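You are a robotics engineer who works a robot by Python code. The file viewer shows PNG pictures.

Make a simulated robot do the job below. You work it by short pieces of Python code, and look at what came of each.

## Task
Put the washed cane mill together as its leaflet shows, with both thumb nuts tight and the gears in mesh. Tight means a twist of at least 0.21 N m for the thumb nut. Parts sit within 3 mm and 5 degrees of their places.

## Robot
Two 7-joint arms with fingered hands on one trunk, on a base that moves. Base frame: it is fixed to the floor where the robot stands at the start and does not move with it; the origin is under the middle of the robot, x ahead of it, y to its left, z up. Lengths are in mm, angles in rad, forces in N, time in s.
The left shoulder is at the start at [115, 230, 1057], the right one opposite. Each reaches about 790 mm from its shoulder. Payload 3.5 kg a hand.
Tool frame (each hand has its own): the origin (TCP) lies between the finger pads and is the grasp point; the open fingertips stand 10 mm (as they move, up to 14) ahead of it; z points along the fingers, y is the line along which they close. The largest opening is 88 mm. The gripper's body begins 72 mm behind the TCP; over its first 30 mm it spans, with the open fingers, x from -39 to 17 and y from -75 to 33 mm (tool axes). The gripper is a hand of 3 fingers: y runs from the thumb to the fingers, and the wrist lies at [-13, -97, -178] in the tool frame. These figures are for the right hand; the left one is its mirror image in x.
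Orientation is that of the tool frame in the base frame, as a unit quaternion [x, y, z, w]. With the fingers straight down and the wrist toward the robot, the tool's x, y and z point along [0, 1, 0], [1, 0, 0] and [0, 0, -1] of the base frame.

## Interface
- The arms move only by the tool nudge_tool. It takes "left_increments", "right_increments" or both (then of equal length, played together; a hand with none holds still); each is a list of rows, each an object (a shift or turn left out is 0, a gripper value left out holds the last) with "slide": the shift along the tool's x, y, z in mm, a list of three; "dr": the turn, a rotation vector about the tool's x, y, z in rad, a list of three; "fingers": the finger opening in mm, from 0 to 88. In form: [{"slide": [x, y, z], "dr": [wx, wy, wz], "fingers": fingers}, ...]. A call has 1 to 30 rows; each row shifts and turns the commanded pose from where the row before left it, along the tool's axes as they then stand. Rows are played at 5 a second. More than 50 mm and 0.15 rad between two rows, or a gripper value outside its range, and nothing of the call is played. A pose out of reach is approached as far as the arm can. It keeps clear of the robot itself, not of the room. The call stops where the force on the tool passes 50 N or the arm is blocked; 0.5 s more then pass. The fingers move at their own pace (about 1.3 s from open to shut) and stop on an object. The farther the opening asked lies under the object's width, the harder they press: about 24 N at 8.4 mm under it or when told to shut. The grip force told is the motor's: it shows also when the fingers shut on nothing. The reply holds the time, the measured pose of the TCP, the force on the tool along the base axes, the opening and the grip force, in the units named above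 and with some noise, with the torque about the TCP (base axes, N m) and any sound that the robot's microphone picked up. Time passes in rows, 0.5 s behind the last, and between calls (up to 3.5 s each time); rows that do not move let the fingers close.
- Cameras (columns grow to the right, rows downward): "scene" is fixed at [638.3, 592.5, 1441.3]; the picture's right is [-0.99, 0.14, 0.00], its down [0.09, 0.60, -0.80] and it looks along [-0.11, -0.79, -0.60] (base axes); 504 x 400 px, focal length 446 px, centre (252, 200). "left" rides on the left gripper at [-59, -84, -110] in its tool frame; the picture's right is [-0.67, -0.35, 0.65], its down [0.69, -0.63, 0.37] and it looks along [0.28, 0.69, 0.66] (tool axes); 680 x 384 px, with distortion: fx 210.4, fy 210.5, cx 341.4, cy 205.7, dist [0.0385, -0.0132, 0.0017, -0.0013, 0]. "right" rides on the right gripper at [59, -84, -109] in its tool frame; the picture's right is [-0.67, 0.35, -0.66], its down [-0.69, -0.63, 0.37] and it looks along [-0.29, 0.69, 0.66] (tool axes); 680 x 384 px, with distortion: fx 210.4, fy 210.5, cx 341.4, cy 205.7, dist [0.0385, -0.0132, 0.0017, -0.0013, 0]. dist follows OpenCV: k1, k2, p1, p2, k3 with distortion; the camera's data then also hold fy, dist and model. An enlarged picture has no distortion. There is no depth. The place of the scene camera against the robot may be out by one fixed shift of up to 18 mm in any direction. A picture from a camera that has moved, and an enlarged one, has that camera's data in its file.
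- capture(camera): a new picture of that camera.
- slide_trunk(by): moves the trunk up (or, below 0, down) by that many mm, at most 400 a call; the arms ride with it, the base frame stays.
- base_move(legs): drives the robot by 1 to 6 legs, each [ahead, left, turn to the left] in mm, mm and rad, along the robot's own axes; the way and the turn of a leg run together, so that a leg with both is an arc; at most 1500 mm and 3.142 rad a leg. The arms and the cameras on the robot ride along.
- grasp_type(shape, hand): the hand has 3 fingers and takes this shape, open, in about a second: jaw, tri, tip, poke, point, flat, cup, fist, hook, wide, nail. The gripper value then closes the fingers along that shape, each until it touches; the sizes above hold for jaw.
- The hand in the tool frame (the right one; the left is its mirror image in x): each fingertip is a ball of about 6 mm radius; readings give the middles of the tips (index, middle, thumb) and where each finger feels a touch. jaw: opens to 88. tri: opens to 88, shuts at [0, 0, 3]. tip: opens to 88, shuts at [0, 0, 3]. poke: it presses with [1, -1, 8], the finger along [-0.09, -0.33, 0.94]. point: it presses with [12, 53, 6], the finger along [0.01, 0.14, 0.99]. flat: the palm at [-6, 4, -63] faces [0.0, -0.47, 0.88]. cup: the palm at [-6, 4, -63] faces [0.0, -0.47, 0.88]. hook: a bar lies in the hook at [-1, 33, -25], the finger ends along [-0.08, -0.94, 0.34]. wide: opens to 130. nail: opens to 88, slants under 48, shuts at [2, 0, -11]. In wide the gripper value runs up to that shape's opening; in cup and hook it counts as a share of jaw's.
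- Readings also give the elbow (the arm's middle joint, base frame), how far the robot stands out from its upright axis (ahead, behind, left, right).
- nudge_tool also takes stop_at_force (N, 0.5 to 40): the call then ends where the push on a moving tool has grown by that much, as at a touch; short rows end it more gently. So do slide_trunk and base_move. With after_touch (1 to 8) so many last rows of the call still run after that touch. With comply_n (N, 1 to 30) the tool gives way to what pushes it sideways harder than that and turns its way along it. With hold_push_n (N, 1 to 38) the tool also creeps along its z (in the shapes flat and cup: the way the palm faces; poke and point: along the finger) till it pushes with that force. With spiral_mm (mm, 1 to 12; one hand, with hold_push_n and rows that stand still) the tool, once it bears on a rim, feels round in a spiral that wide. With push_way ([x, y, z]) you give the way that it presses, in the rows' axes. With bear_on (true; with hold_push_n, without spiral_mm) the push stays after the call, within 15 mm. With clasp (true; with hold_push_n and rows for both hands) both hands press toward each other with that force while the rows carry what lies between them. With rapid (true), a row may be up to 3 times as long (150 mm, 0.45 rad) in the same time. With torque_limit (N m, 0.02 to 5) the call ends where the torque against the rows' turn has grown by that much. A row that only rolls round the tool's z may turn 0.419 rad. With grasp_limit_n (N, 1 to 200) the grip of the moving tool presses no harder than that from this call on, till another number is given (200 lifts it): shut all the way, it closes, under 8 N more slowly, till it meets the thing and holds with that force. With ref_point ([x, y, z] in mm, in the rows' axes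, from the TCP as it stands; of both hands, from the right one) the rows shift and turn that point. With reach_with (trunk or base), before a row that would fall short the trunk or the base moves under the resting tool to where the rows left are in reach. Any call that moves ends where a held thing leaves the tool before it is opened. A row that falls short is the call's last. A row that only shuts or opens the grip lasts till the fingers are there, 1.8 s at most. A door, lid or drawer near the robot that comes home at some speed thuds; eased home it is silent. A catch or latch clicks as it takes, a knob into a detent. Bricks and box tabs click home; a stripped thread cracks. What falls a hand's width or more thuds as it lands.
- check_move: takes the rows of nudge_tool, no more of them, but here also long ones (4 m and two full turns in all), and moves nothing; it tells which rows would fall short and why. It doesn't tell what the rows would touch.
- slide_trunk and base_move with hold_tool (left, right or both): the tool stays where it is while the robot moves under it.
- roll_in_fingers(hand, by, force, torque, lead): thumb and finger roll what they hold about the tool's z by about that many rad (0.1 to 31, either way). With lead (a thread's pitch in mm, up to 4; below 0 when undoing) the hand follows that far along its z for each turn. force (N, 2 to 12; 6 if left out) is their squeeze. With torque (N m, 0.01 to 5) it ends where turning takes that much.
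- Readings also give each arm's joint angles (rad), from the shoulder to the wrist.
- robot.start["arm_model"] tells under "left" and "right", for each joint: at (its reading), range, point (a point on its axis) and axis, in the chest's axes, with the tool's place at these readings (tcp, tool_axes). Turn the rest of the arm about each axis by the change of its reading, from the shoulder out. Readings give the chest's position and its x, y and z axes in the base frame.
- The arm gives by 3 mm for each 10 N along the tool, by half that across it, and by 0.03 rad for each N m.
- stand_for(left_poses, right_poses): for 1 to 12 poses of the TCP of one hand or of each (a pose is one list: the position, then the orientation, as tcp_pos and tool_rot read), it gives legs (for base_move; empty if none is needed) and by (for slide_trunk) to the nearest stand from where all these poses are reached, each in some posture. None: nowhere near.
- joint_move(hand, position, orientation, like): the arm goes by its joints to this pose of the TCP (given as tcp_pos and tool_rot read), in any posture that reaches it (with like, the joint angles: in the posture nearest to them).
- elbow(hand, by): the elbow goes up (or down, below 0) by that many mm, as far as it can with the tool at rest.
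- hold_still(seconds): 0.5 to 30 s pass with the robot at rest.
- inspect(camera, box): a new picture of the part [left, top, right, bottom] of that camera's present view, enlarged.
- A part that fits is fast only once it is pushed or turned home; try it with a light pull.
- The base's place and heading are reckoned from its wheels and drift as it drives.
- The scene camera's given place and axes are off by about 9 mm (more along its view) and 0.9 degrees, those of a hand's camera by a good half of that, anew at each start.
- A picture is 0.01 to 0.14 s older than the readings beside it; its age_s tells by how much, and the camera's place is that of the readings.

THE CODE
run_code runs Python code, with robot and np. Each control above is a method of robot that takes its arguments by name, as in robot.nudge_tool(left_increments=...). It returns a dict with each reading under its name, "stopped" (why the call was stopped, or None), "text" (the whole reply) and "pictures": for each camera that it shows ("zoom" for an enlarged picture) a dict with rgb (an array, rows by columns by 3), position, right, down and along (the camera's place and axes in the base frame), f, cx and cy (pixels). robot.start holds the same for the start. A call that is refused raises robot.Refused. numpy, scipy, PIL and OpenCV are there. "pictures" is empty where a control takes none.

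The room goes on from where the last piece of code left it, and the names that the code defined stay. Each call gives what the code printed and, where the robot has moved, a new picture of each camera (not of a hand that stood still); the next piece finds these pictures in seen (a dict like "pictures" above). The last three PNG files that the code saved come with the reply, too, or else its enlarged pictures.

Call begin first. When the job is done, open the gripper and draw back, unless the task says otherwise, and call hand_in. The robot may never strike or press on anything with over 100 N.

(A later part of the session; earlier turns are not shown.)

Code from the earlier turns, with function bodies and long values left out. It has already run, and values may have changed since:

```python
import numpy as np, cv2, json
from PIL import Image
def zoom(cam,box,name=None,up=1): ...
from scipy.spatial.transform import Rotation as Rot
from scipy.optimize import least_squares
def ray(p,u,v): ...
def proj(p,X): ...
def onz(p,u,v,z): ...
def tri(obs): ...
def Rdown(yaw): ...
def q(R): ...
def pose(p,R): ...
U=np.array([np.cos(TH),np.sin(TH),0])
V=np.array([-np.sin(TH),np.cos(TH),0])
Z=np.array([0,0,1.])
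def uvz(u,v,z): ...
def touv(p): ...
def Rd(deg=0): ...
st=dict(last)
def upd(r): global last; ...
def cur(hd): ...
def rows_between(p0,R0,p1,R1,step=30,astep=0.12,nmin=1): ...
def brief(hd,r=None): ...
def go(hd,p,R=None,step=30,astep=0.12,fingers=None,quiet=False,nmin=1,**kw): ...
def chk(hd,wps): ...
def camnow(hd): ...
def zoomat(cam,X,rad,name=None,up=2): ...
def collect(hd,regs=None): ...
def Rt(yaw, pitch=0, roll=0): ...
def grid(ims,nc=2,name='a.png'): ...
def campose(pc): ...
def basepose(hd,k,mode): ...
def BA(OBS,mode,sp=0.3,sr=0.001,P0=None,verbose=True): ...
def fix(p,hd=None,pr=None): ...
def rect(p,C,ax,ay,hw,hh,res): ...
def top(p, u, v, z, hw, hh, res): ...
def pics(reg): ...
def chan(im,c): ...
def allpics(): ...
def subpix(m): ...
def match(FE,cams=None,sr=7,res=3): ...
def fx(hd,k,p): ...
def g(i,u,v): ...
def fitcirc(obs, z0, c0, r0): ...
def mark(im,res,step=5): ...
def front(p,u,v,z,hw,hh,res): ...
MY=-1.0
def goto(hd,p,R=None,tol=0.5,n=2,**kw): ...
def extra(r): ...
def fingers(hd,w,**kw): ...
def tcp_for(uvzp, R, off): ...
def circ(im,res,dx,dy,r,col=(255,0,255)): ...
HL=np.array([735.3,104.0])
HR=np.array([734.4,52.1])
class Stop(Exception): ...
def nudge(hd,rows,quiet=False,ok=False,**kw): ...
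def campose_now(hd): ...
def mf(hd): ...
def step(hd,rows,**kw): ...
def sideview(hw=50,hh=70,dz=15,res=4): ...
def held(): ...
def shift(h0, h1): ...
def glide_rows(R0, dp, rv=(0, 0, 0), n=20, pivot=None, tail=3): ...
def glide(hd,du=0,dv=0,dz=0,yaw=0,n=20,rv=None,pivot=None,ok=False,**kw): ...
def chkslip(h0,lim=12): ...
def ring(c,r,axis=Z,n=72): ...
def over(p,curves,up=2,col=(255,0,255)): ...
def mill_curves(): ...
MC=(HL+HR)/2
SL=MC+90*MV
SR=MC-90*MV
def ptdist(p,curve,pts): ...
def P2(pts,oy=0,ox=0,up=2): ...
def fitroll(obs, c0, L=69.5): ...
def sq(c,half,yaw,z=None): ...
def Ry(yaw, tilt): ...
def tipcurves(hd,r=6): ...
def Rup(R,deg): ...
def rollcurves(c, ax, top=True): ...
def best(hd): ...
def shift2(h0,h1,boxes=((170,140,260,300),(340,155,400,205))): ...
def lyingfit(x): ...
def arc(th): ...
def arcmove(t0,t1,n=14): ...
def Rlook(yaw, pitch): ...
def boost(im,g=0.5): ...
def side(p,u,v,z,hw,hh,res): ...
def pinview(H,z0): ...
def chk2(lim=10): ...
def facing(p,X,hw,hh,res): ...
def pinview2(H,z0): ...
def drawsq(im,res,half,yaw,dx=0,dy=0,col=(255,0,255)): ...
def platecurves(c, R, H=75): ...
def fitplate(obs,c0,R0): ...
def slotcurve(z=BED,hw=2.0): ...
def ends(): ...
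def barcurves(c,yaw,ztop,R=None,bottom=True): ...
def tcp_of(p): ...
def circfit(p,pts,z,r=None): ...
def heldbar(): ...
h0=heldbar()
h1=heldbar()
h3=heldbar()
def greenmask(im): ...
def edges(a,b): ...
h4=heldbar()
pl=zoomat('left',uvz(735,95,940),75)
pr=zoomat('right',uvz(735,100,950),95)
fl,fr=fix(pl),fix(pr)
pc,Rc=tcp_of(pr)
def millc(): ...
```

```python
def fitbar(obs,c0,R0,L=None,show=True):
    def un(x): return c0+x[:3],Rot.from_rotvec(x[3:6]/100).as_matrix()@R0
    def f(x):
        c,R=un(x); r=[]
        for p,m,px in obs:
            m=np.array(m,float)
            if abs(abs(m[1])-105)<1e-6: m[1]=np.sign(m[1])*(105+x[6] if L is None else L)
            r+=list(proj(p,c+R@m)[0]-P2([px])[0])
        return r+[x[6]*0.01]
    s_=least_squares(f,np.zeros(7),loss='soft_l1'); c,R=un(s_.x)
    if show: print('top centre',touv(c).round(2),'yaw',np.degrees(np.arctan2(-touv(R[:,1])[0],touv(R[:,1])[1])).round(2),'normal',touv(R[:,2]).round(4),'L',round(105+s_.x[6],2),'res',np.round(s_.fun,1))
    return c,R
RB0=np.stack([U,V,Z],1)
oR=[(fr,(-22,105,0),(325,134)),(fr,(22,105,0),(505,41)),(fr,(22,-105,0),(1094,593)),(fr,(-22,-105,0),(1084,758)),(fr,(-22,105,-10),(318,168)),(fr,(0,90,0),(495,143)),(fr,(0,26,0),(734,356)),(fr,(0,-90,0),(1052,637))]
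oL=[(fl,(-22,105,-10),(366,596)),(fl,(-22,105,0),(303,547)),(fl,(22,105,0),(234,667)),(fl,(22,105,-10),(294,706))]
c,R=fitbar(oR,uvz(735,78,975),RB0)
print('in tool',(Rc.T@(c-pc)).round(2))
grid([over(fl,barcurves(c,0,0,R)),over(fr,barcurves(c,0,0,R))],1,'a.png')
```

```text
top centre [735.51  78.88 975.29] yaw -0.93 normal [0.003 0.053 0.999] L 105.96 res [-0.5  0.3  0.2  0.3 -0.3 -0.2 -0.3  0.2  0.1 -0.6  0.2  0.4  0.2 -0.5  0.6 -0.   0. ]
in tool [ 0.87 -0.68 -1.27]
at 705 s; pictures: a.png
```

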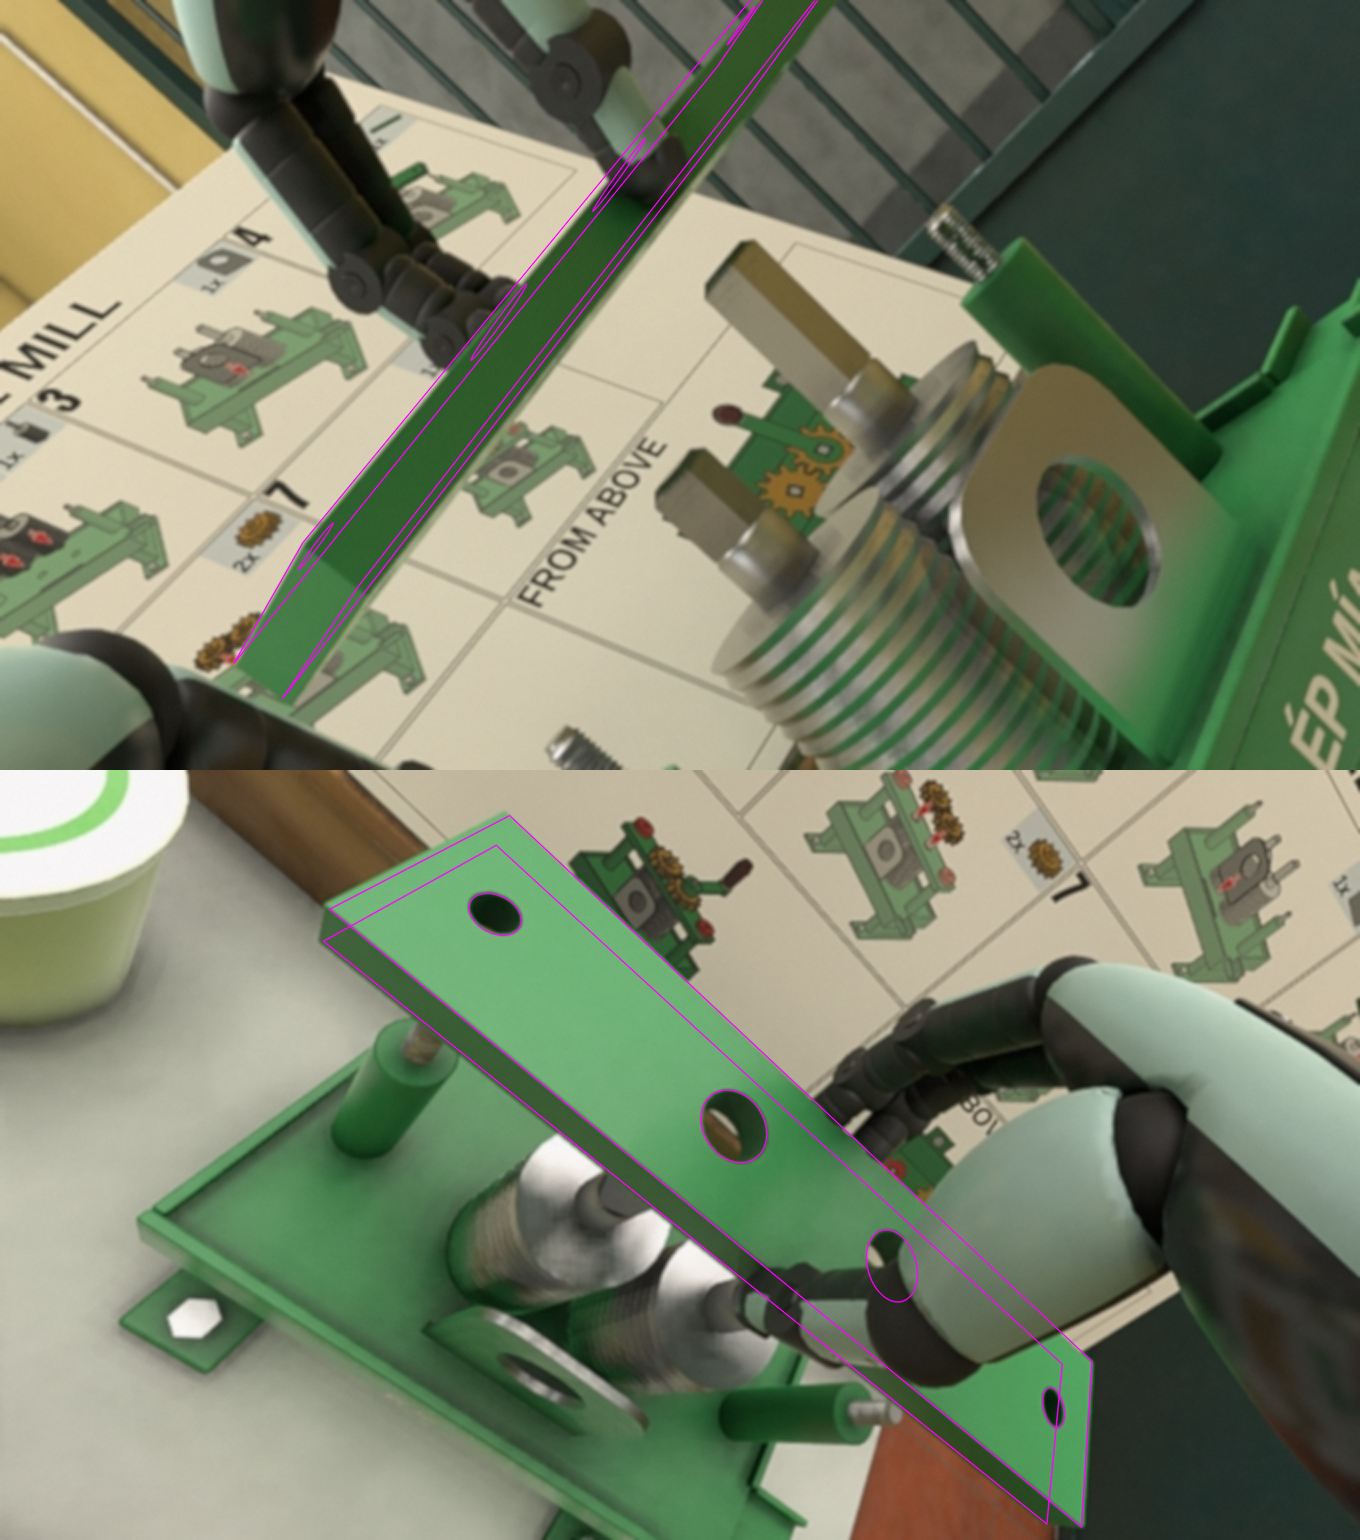

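```python
glide('right',-0.2,-1.4,-9,rv=0.055*U,n=12,stop_at_force=3)
r=glide('right',0,0,-16,n=16,stop_at_force=3,ok=True)
pl=zoomat('left',uvz(735,95,930),75); pr=zoomat('right',uvz(735,100,930),95)
fl,fr=fix(pl),fix(pr); pc,Rc=tcp_of(pr); print(touv(pc))
Image.fromarray(over(fl,[])).save('a.png'); Image.fromarray(over(fr,millc())).save('b.png')
```

```text
t=708.4 uvz=[735.9  75.9 964.2] mF=[-0.235 -0.27  -6.89 ] T=[-0.05 -0.03  0.01] w=33.0 ff=23.5  
t=712.5 uvz=[735.   75.5 949.5] mF=[ 0.404  0.148 -6.64 ] T=[ 0.02 -0.   -0.01] w=33.0 ff=24.4  
[736.417  78.572 949.838]
at 713 s; pictures: scene, right, a.png, b.png
```

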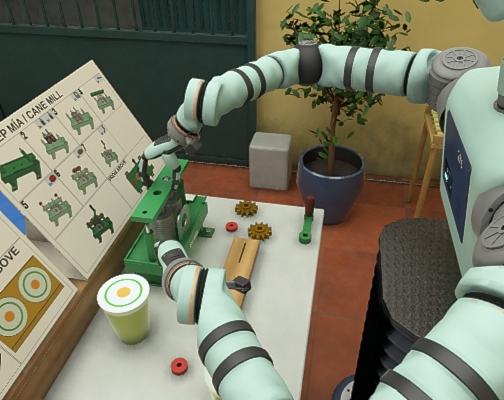

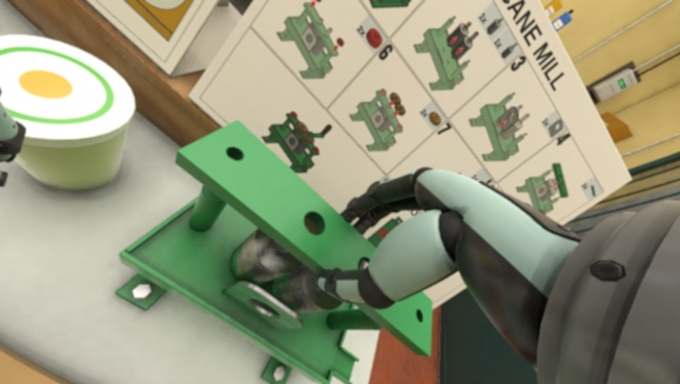

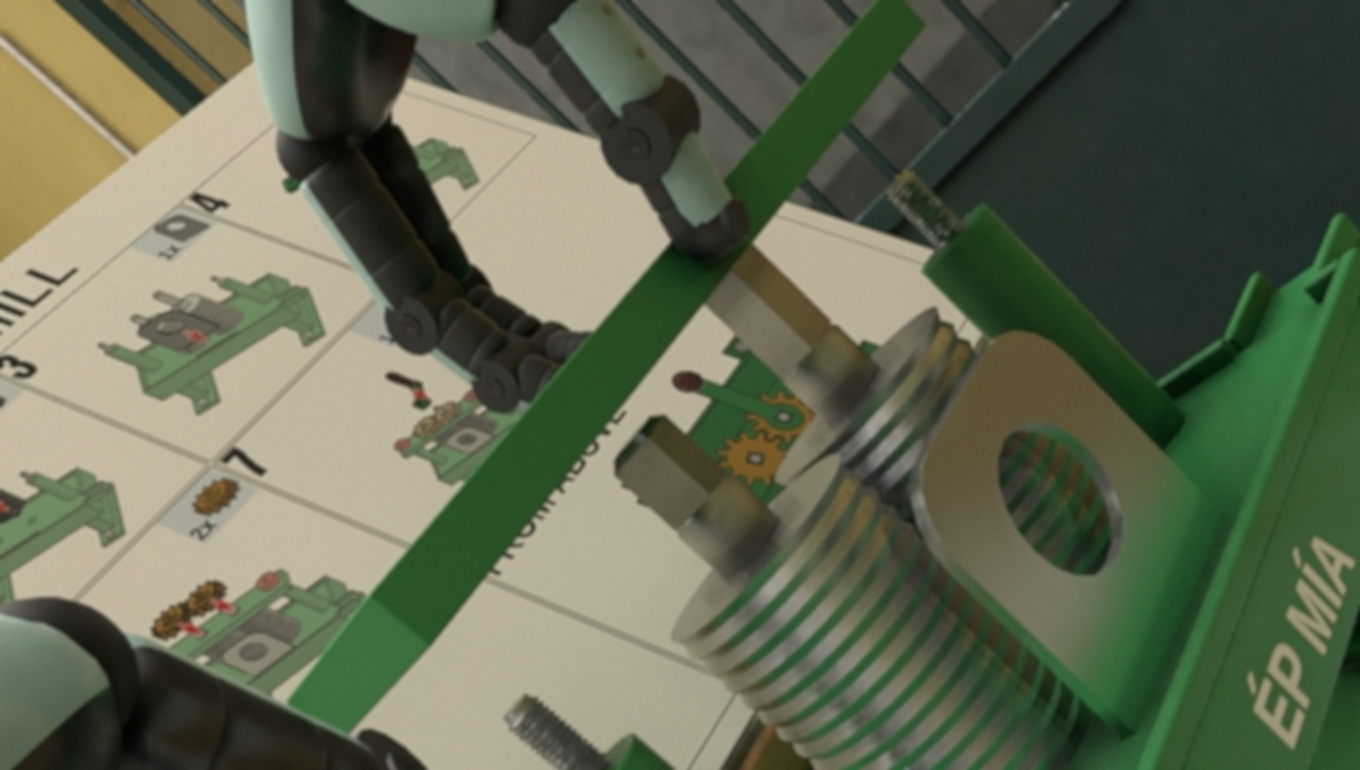

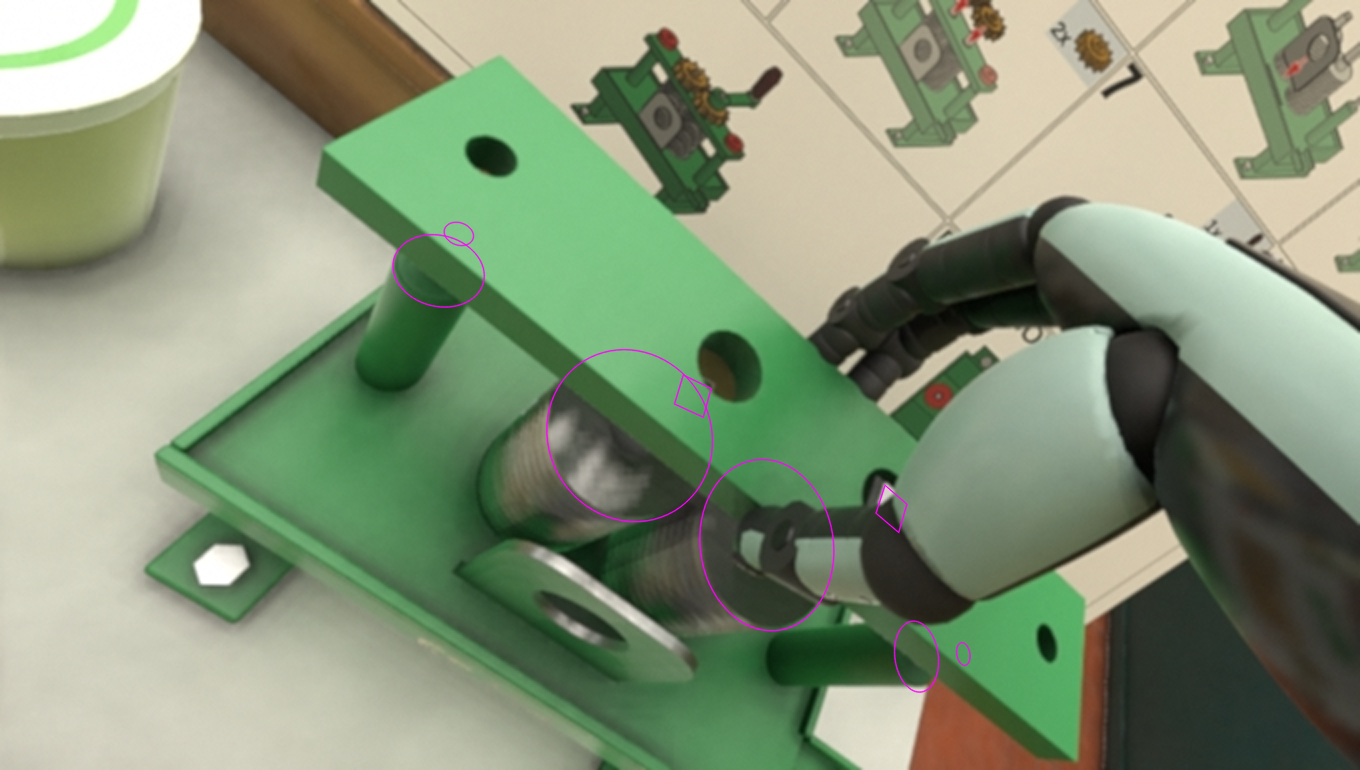

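```python
r=glide('right',0,0,-16,n=16,stop_at_force=3,ok=True)
pl=zoomat('left',uvz(735,105,925),80); pr=zoomat('right',uvz(735,100,925),90)
fl,fr=fix(pl),fix(pr); pc,Rc=tcp_of(pr); print(touv(pc))
Image.fromarray(over(fl,[])).save('a.png'); Image.fromarray(over(fr,millc())).save('b.png')
```

```text
t=716.5 uvz=[735.5  76.2 931.9] mF=[ 0.06  -0.022 -7.25 ] T=[ 0.01 -0.02  0.03] w=33.0 ff=24.6  
[734.821  77.259 931.688]
at 717 s; pictures: scene, right, a.png, b.png
```

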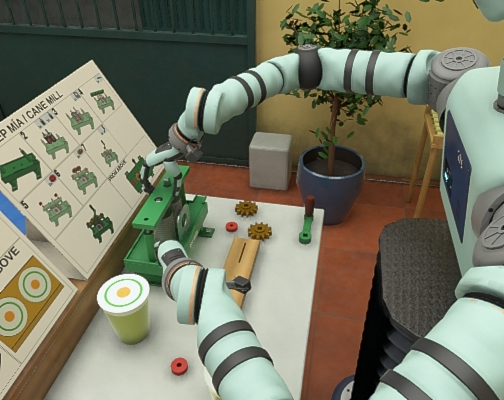

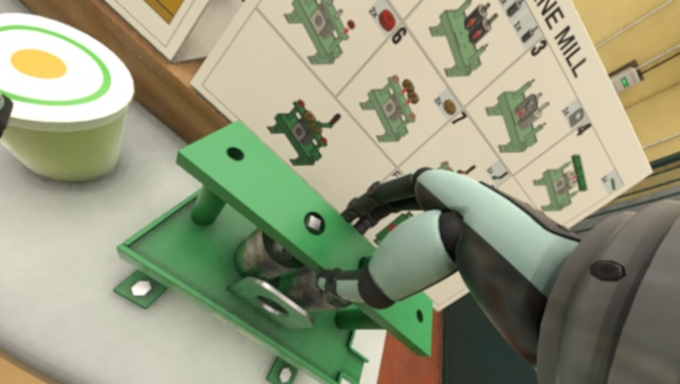

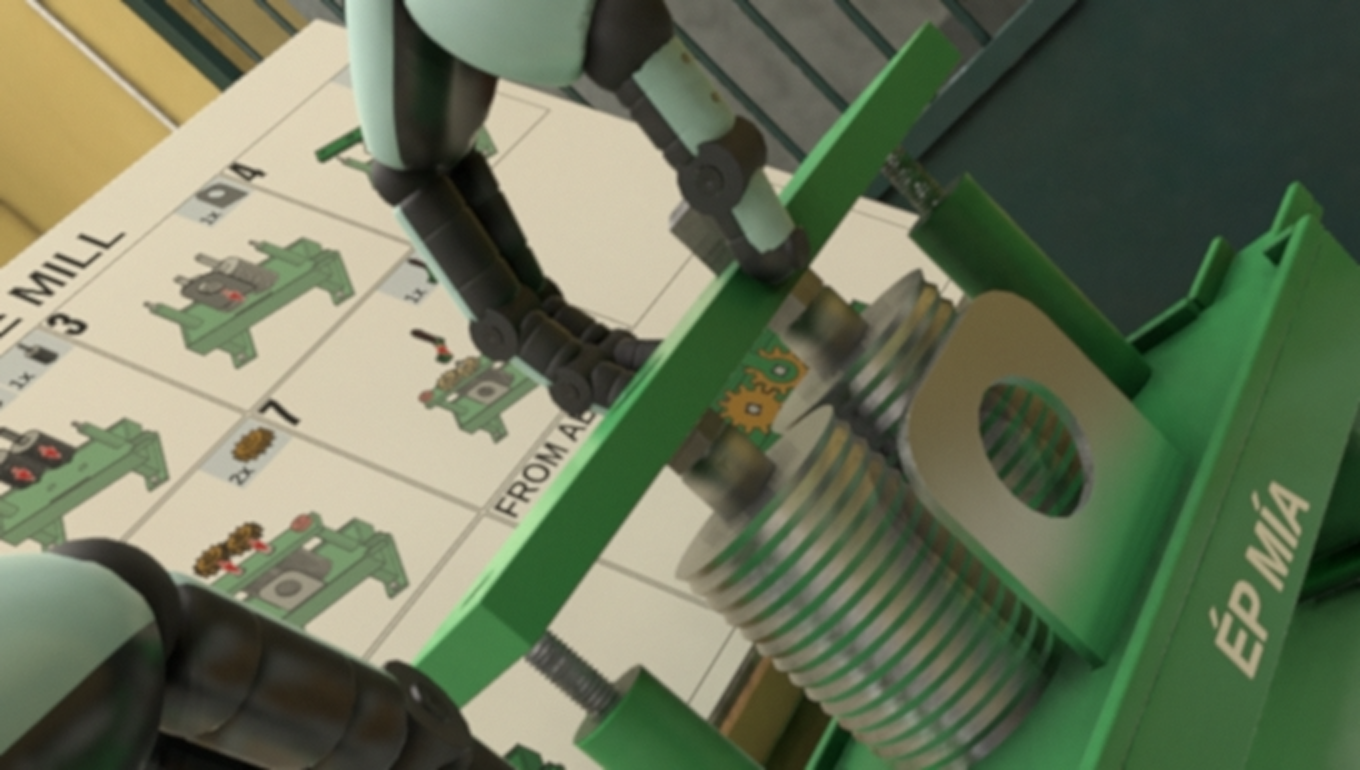

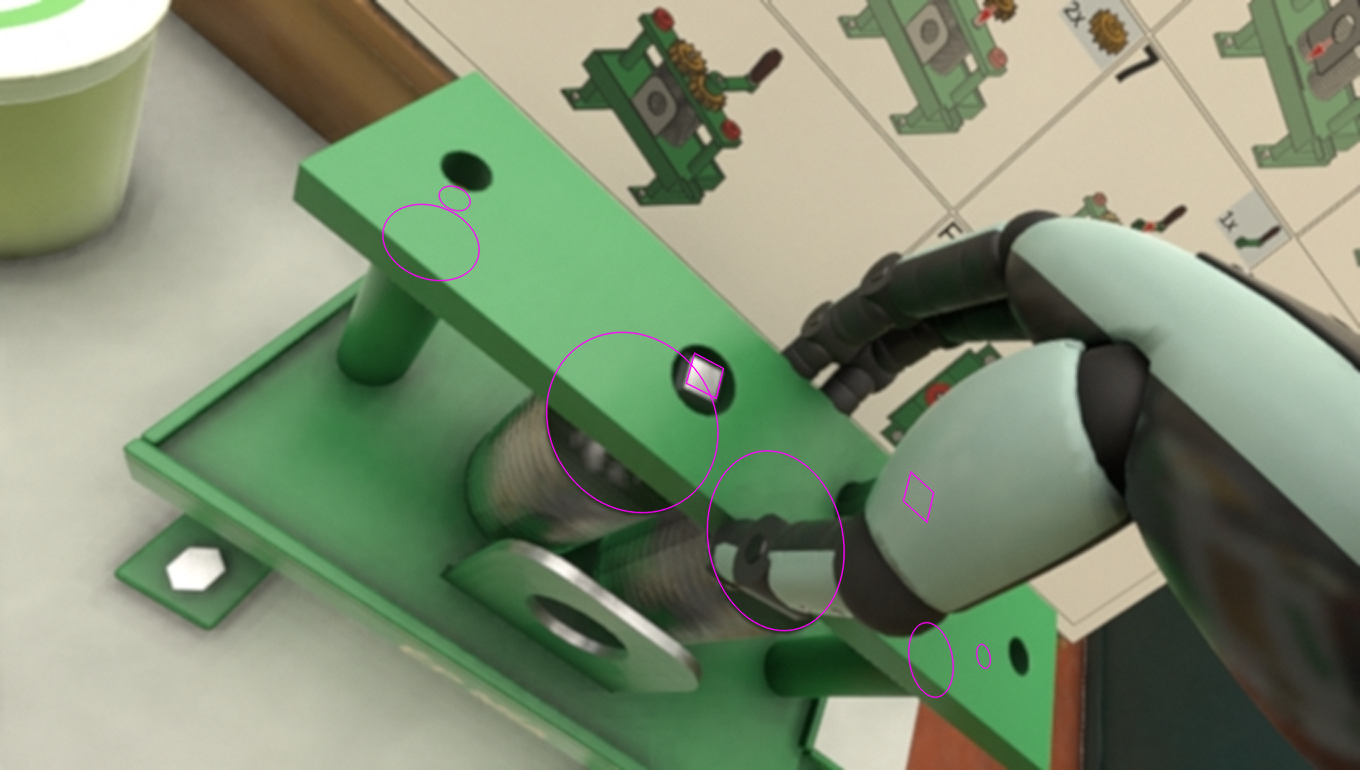

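```python
r=step('right',glide_rows(cur('right')[1],uvz(0,0,-24),n=26),stop_at_force=3)
r=upd(robot.hold_still(seconds=0.5)); print(mf('right'),touv(st['right_torque']))
pl=zoomat('left',uvz(735,105,915),80); pr=zoomat('right',uvz(735,100,915),90)
fl,fr=fix(pl),fix(pr); pc,Rc=tcp_of(pr); print(touv(pc))
Image.fromarray(over(fl,[])).save('a.png'); Image.fromarray(over(fr,[])).save('b.png')
```

```text
t=721.4 uvz=[734.9  76.6 911.8] mF=None T=[ 0.   -0.03 -0.03] w=33.2 ff=24.1 stopped in row 22 (right hand): the force on the tool changed by as much as was asked; the commanded pose now lies on the row's line, as far along as the tool got 
[ 1.752 -0.492 -5.56 ] [-0.019 -0.006 -0.04 ]
[736.403  76.794 911.277]
at 722 s; pictures: scene, right, a.png, b.png
```

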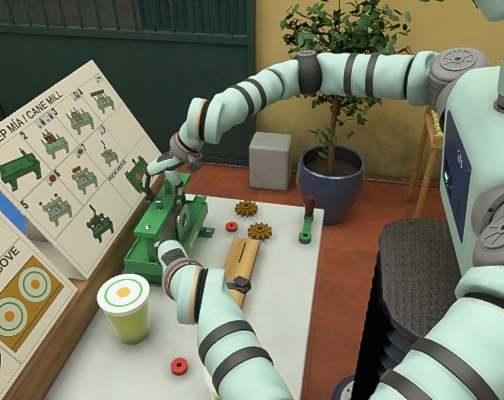

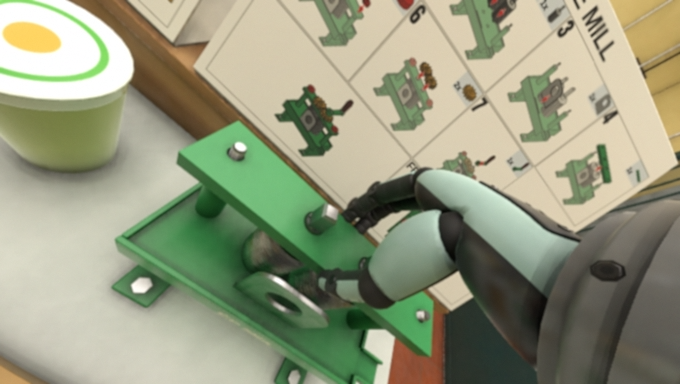

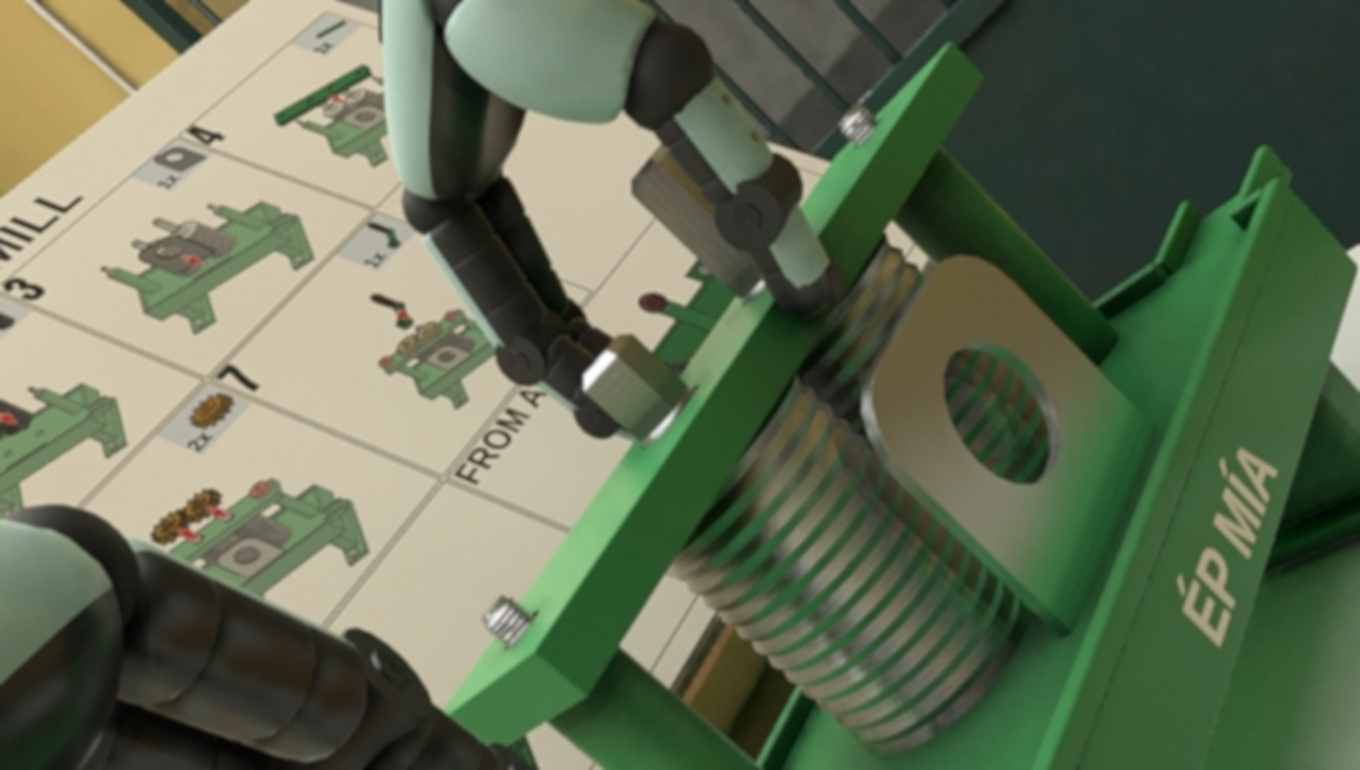

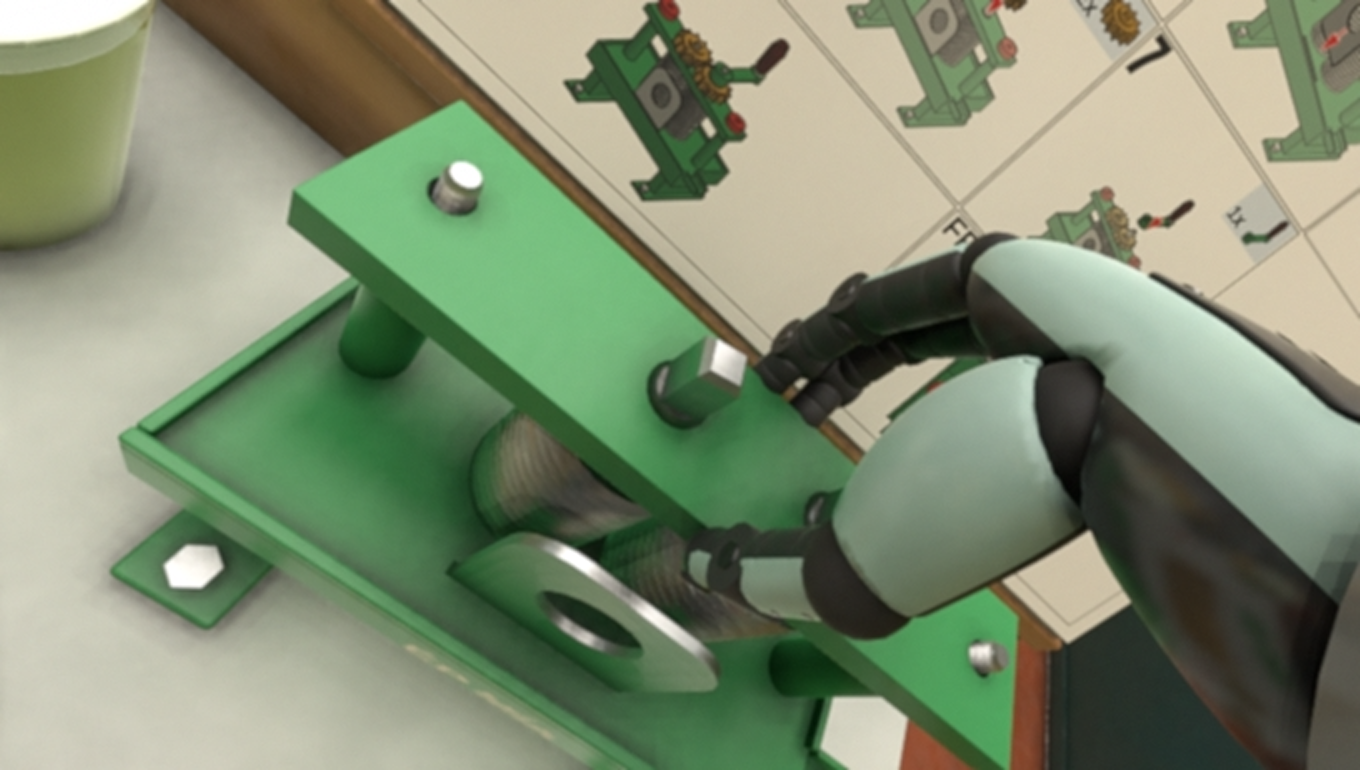

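```python
r=step('right',[{'slide':[0,0,0.4]}]*12,stop_at_force=8)
r=upd(robot.hold_still(seconds=0.5)); print(mf('right'),touv(st['right_torque'])); brief('right')
r=step('right',[{'fingers':54},{},{}])
glide('right',0,0,65,n=12,stop_at_force=5)
pl=zoomat('left',uvz(735,95,910),85); pr=zoomat('right',uvz(735,110,915),80)
fl,fr=fix(pl),fix(pr); pc,Rc=tcp_of(pr); print(touv(pc))
cv=barcurves(MC,MY,912.5)+millc()[2:4]+[ring(uvz(*s_,921.5),3) for s_ in (SL,SR)]
Image.fromarray(over(fl,cv)).save('a.png'); Image.fromarray(over(fr,cv)).save('b.png')
```

```text
t=724.9 uvz=[734.8  76.2 911.7] mF=None T=[0.   0.   0.02] w=33.3 ff=24.0 stopped in row 12 (right hand): the force on the tool changed by as much as was asked; the commanded pose now lies on the row's line, as far along as the tool got 
[ 1.028  0.92  -4.32 ] [-0.009 -0.035 -0.02 ]
t=725.4 right uvz=[734.9  76.2 911.8] yaw=-1.2 tilt=[-0.1  3. ] F=[ 1.4  0.7 -4.8] T=[-0.01 -0.03 -0.02] w=33.3 ff=24.3 stop=None
t=726.9 uvz=[735.6  76.7 913.5] mF=[ 0.057 -0.044 -0.69 ] T=[ 0.05 -0.02  0.03] w=53.9 ff=0.2  
t=730.8 uvz=[735.2  76.9 975.4] mF=[ 0.16  -0.315 -0.09 ] T=[0.02 0.01 0.02] w=53.9 ff=0.1  
[734.926  76.783 975.962]
at 731 s; pictures: scene, right, a.png, b.png
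```

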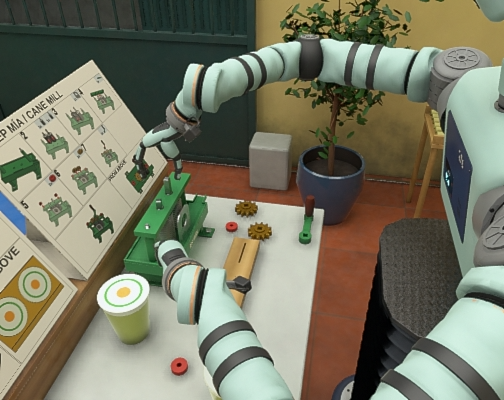

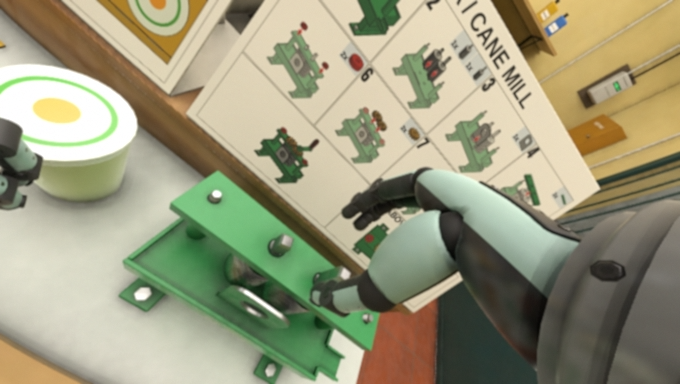

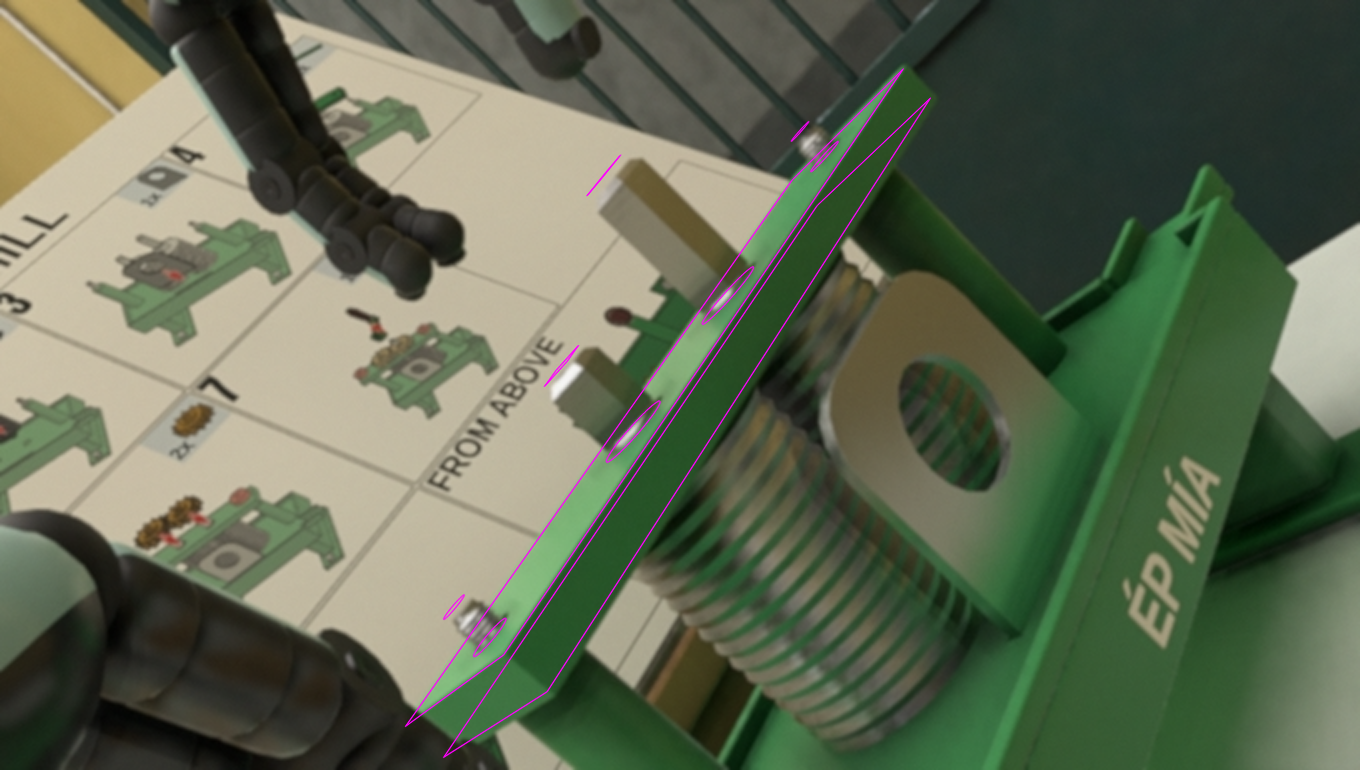

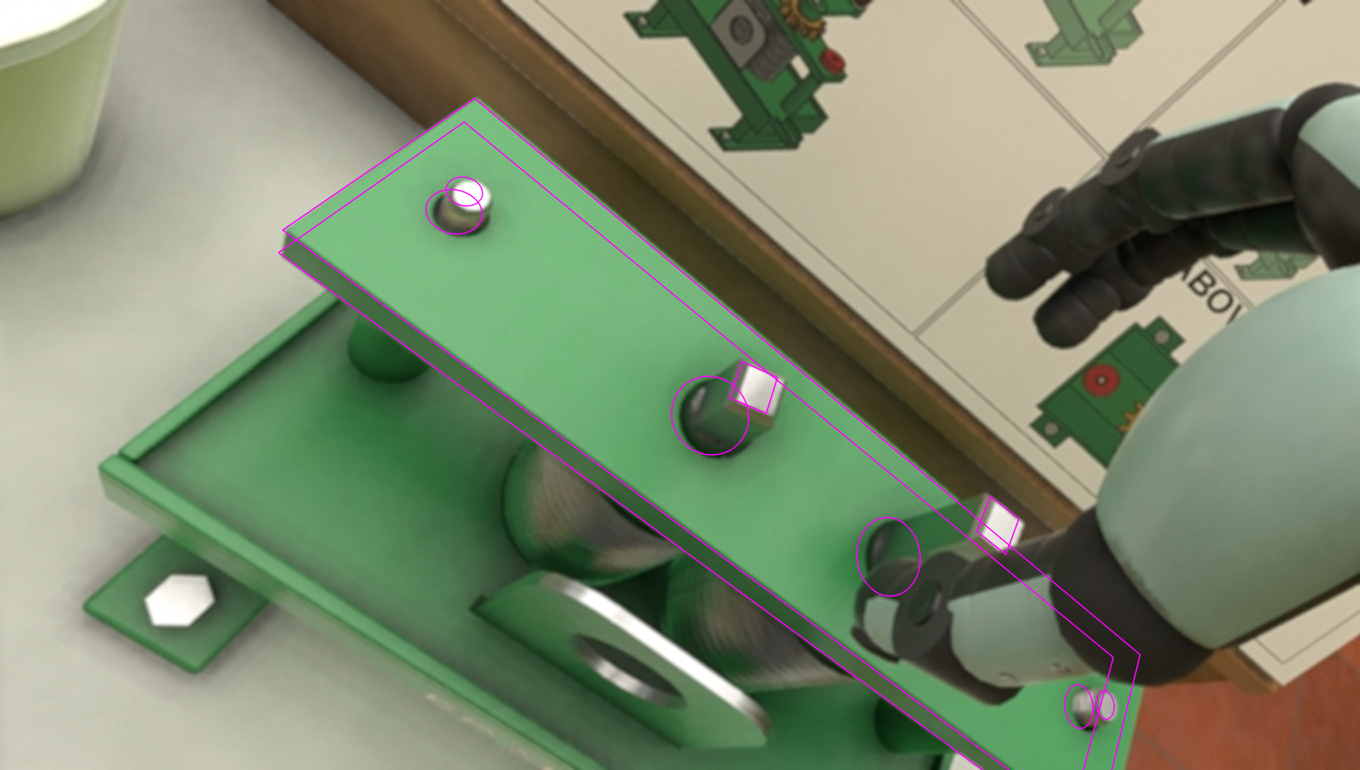

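```python
chk('right',[(uvz(640,0,975),Rt(30)),(uvz(621,-40,880),Rt(75)),(uvz(621,-29,772),Rt(75)),(uvz(621,-29,860),Rt(75)),(uvz(660,-12,950),Rt(75)),(uvz(733,-12,950),Rt(75)),(uvz(733,-12,925),Rt(75)),(uvz(733,-12,925),Rt(0)),(uvz(733,-12,925),Rt(-45))])
go('right',uvz(640,0,975),Rt(30),stop_at_force=10,step=40)
r=upd(robot.grasp_type(shape='tip',hand='right')); print(st['right_fingertips'])
go('right',uvz(621,-50,850),Rt(75),fingers=44,stop_at_force=8); print(touv(st['right_elbow']),st['right_joint angles'],st['right_fingertips'])
pn=zoomat('right',uvz(621.6,-29.3,774),30); fn=fix(pn)
grid([over(fn,[]),],1,'a.png'); Image.fromarray(mark(top(fn,621.6,-29.3,774.3,30,25,14),14,5)).save('b.png')
```

```text
every row is in reach
right fingertips at the last pose, as now bent (base frame): [[711.0, -273.0, 922.0], [698.0, -280.0, 923.0], [675.0, -217.0, 924.0]]
t=736.3 right uvz=[639.1  -0.8 975.6] yaw=29.7 tilt=[-0.2  0.4] F=[0.2 0.3 0.9] T=[-0.    0.01  0.02] w=53.9 ff=0.0 stop=None
[[1.0, 49.1, 2.1], [-7.2, -3.2, -35.0], [1.0, -48.9, 0.7]]
t=744.0 right uvz=[624.7 -49.  850.1] yaw=75.4 tilt=[0.1 0.1] F=[ 0.5 -0.2  0.1] T=[-0.01  0.02  0.02] w=43.7 ff=0.0 stop=None
[ 371.237 -310.246 1059.5  ] [1.025, 1.103, -0.93, 1.639, 2.073, -1.15, -0.445] [[0.0, 27.1, 3.4], [-6.5, -3.1, -40.3], [0.2, -29.4, 2.5]]
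at 744 s; pictures: scene, right, a.png, b.png
```

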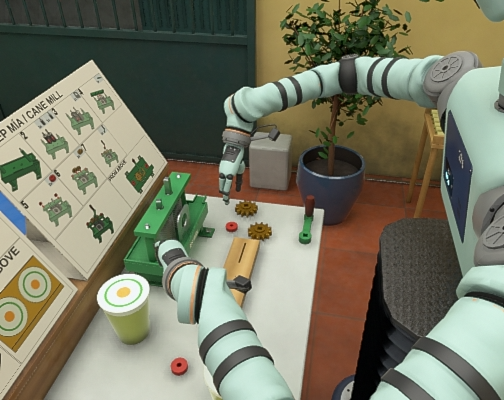

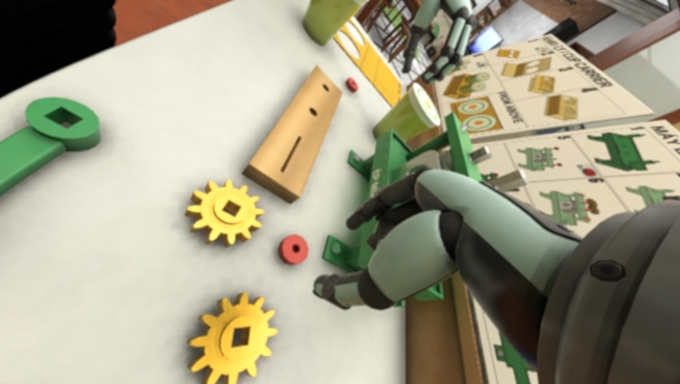

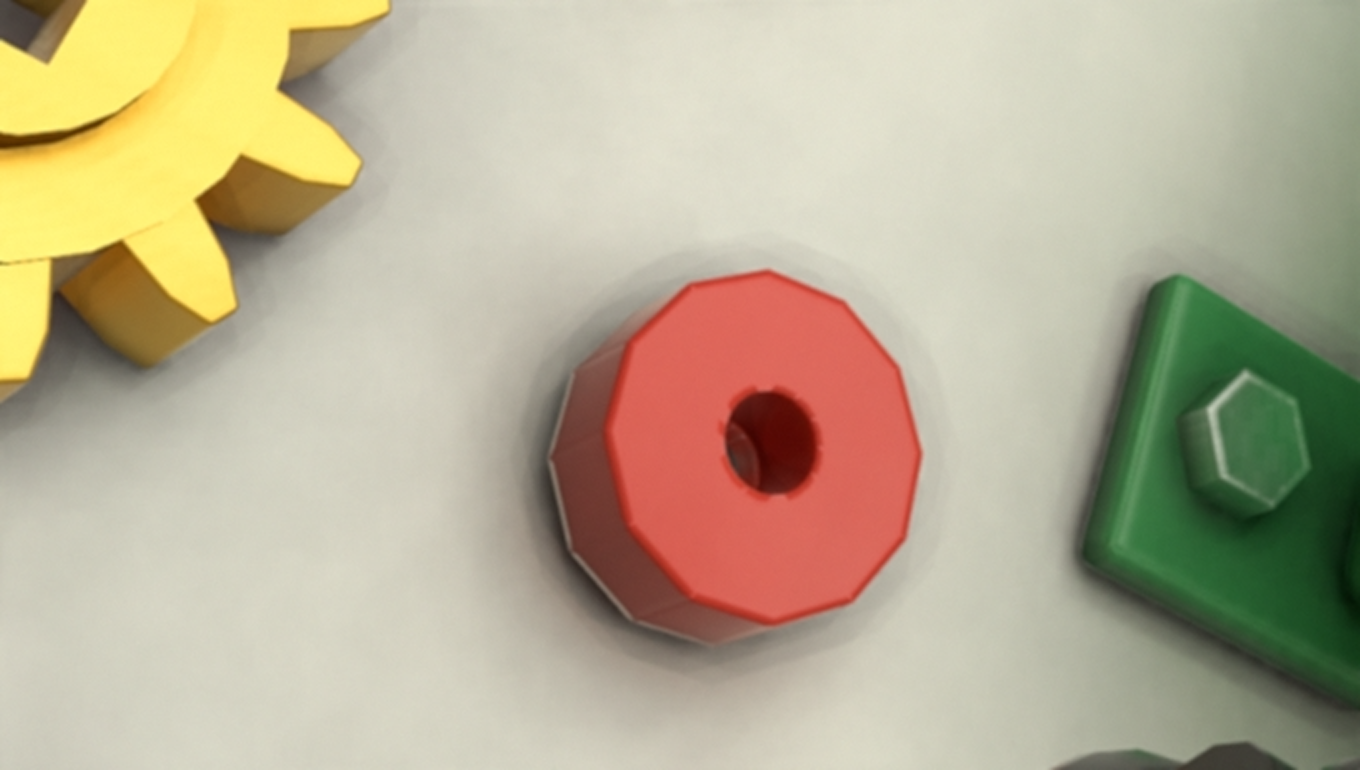

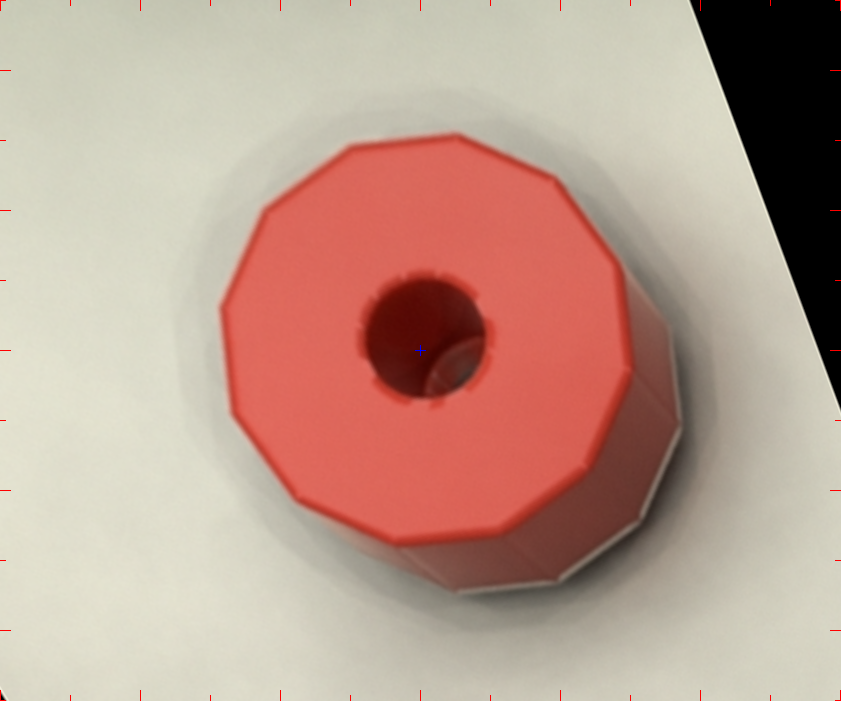

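```python
r=upd(robot.grasp_type(shape='tri',hand='right'))
step('right',[{'fingers':42},{}])
N1=np.array([622.5,-29.7])
goto('right',uvz(*N1,795),Rt(66),step=15,stop_at_force=6); print(st['right_fingertips'])
def nutcurves(c,yaw,R=None):
    R=np.stack([U,V,Z],1) if R is None else R
    t=np.radians(yaw+15+30*np.arange(13)); P=15*(np.cos(t)[:,None]*R[:,0]+np.sin(t)[:,None]*R[:,1])
    return [c+P,c+P-12*R[:,2],ring(c,4.35,R[:,2])]
pn=zoomat('right',uvz(*N1,778),30); fn=fix(pn); pc,Rc=tcp_of(pn); print(touv(pc))
Image.fromarray(over(fn,nutcurves(uvz(*N1,774.3),66)+tipcurves('right'))).save('a.png'); Image.fromarray(mark(top(fn,*touv(pc)[:2],774.3,25,22,14),14,5)).save('b.png')
```

```text
t=746.6 uvz=[624.6 -48.9 850.1] mF=[ 0.189  0.159 -0.05 ] T=[-0.03  0.01  0.01] w=41.2 ff=0.1  
t=750.8 right uvz=[622.1 -28.9 794.4] yaw=65.9 tilt=[-0.1 -0.1] F=[-0.   0.6  0.5] T=[ 0.01  0.   -0.02] w=42.1 ff=0.1 stop=None
[[6.7, 26.9, 3.1], [-6.2, 27.4, 3.0], [0.5, -28.3, 1.8]]
[621.053 -27.293 794.467]
at 751 s; pictures: scene, right, a.png, b.png
```

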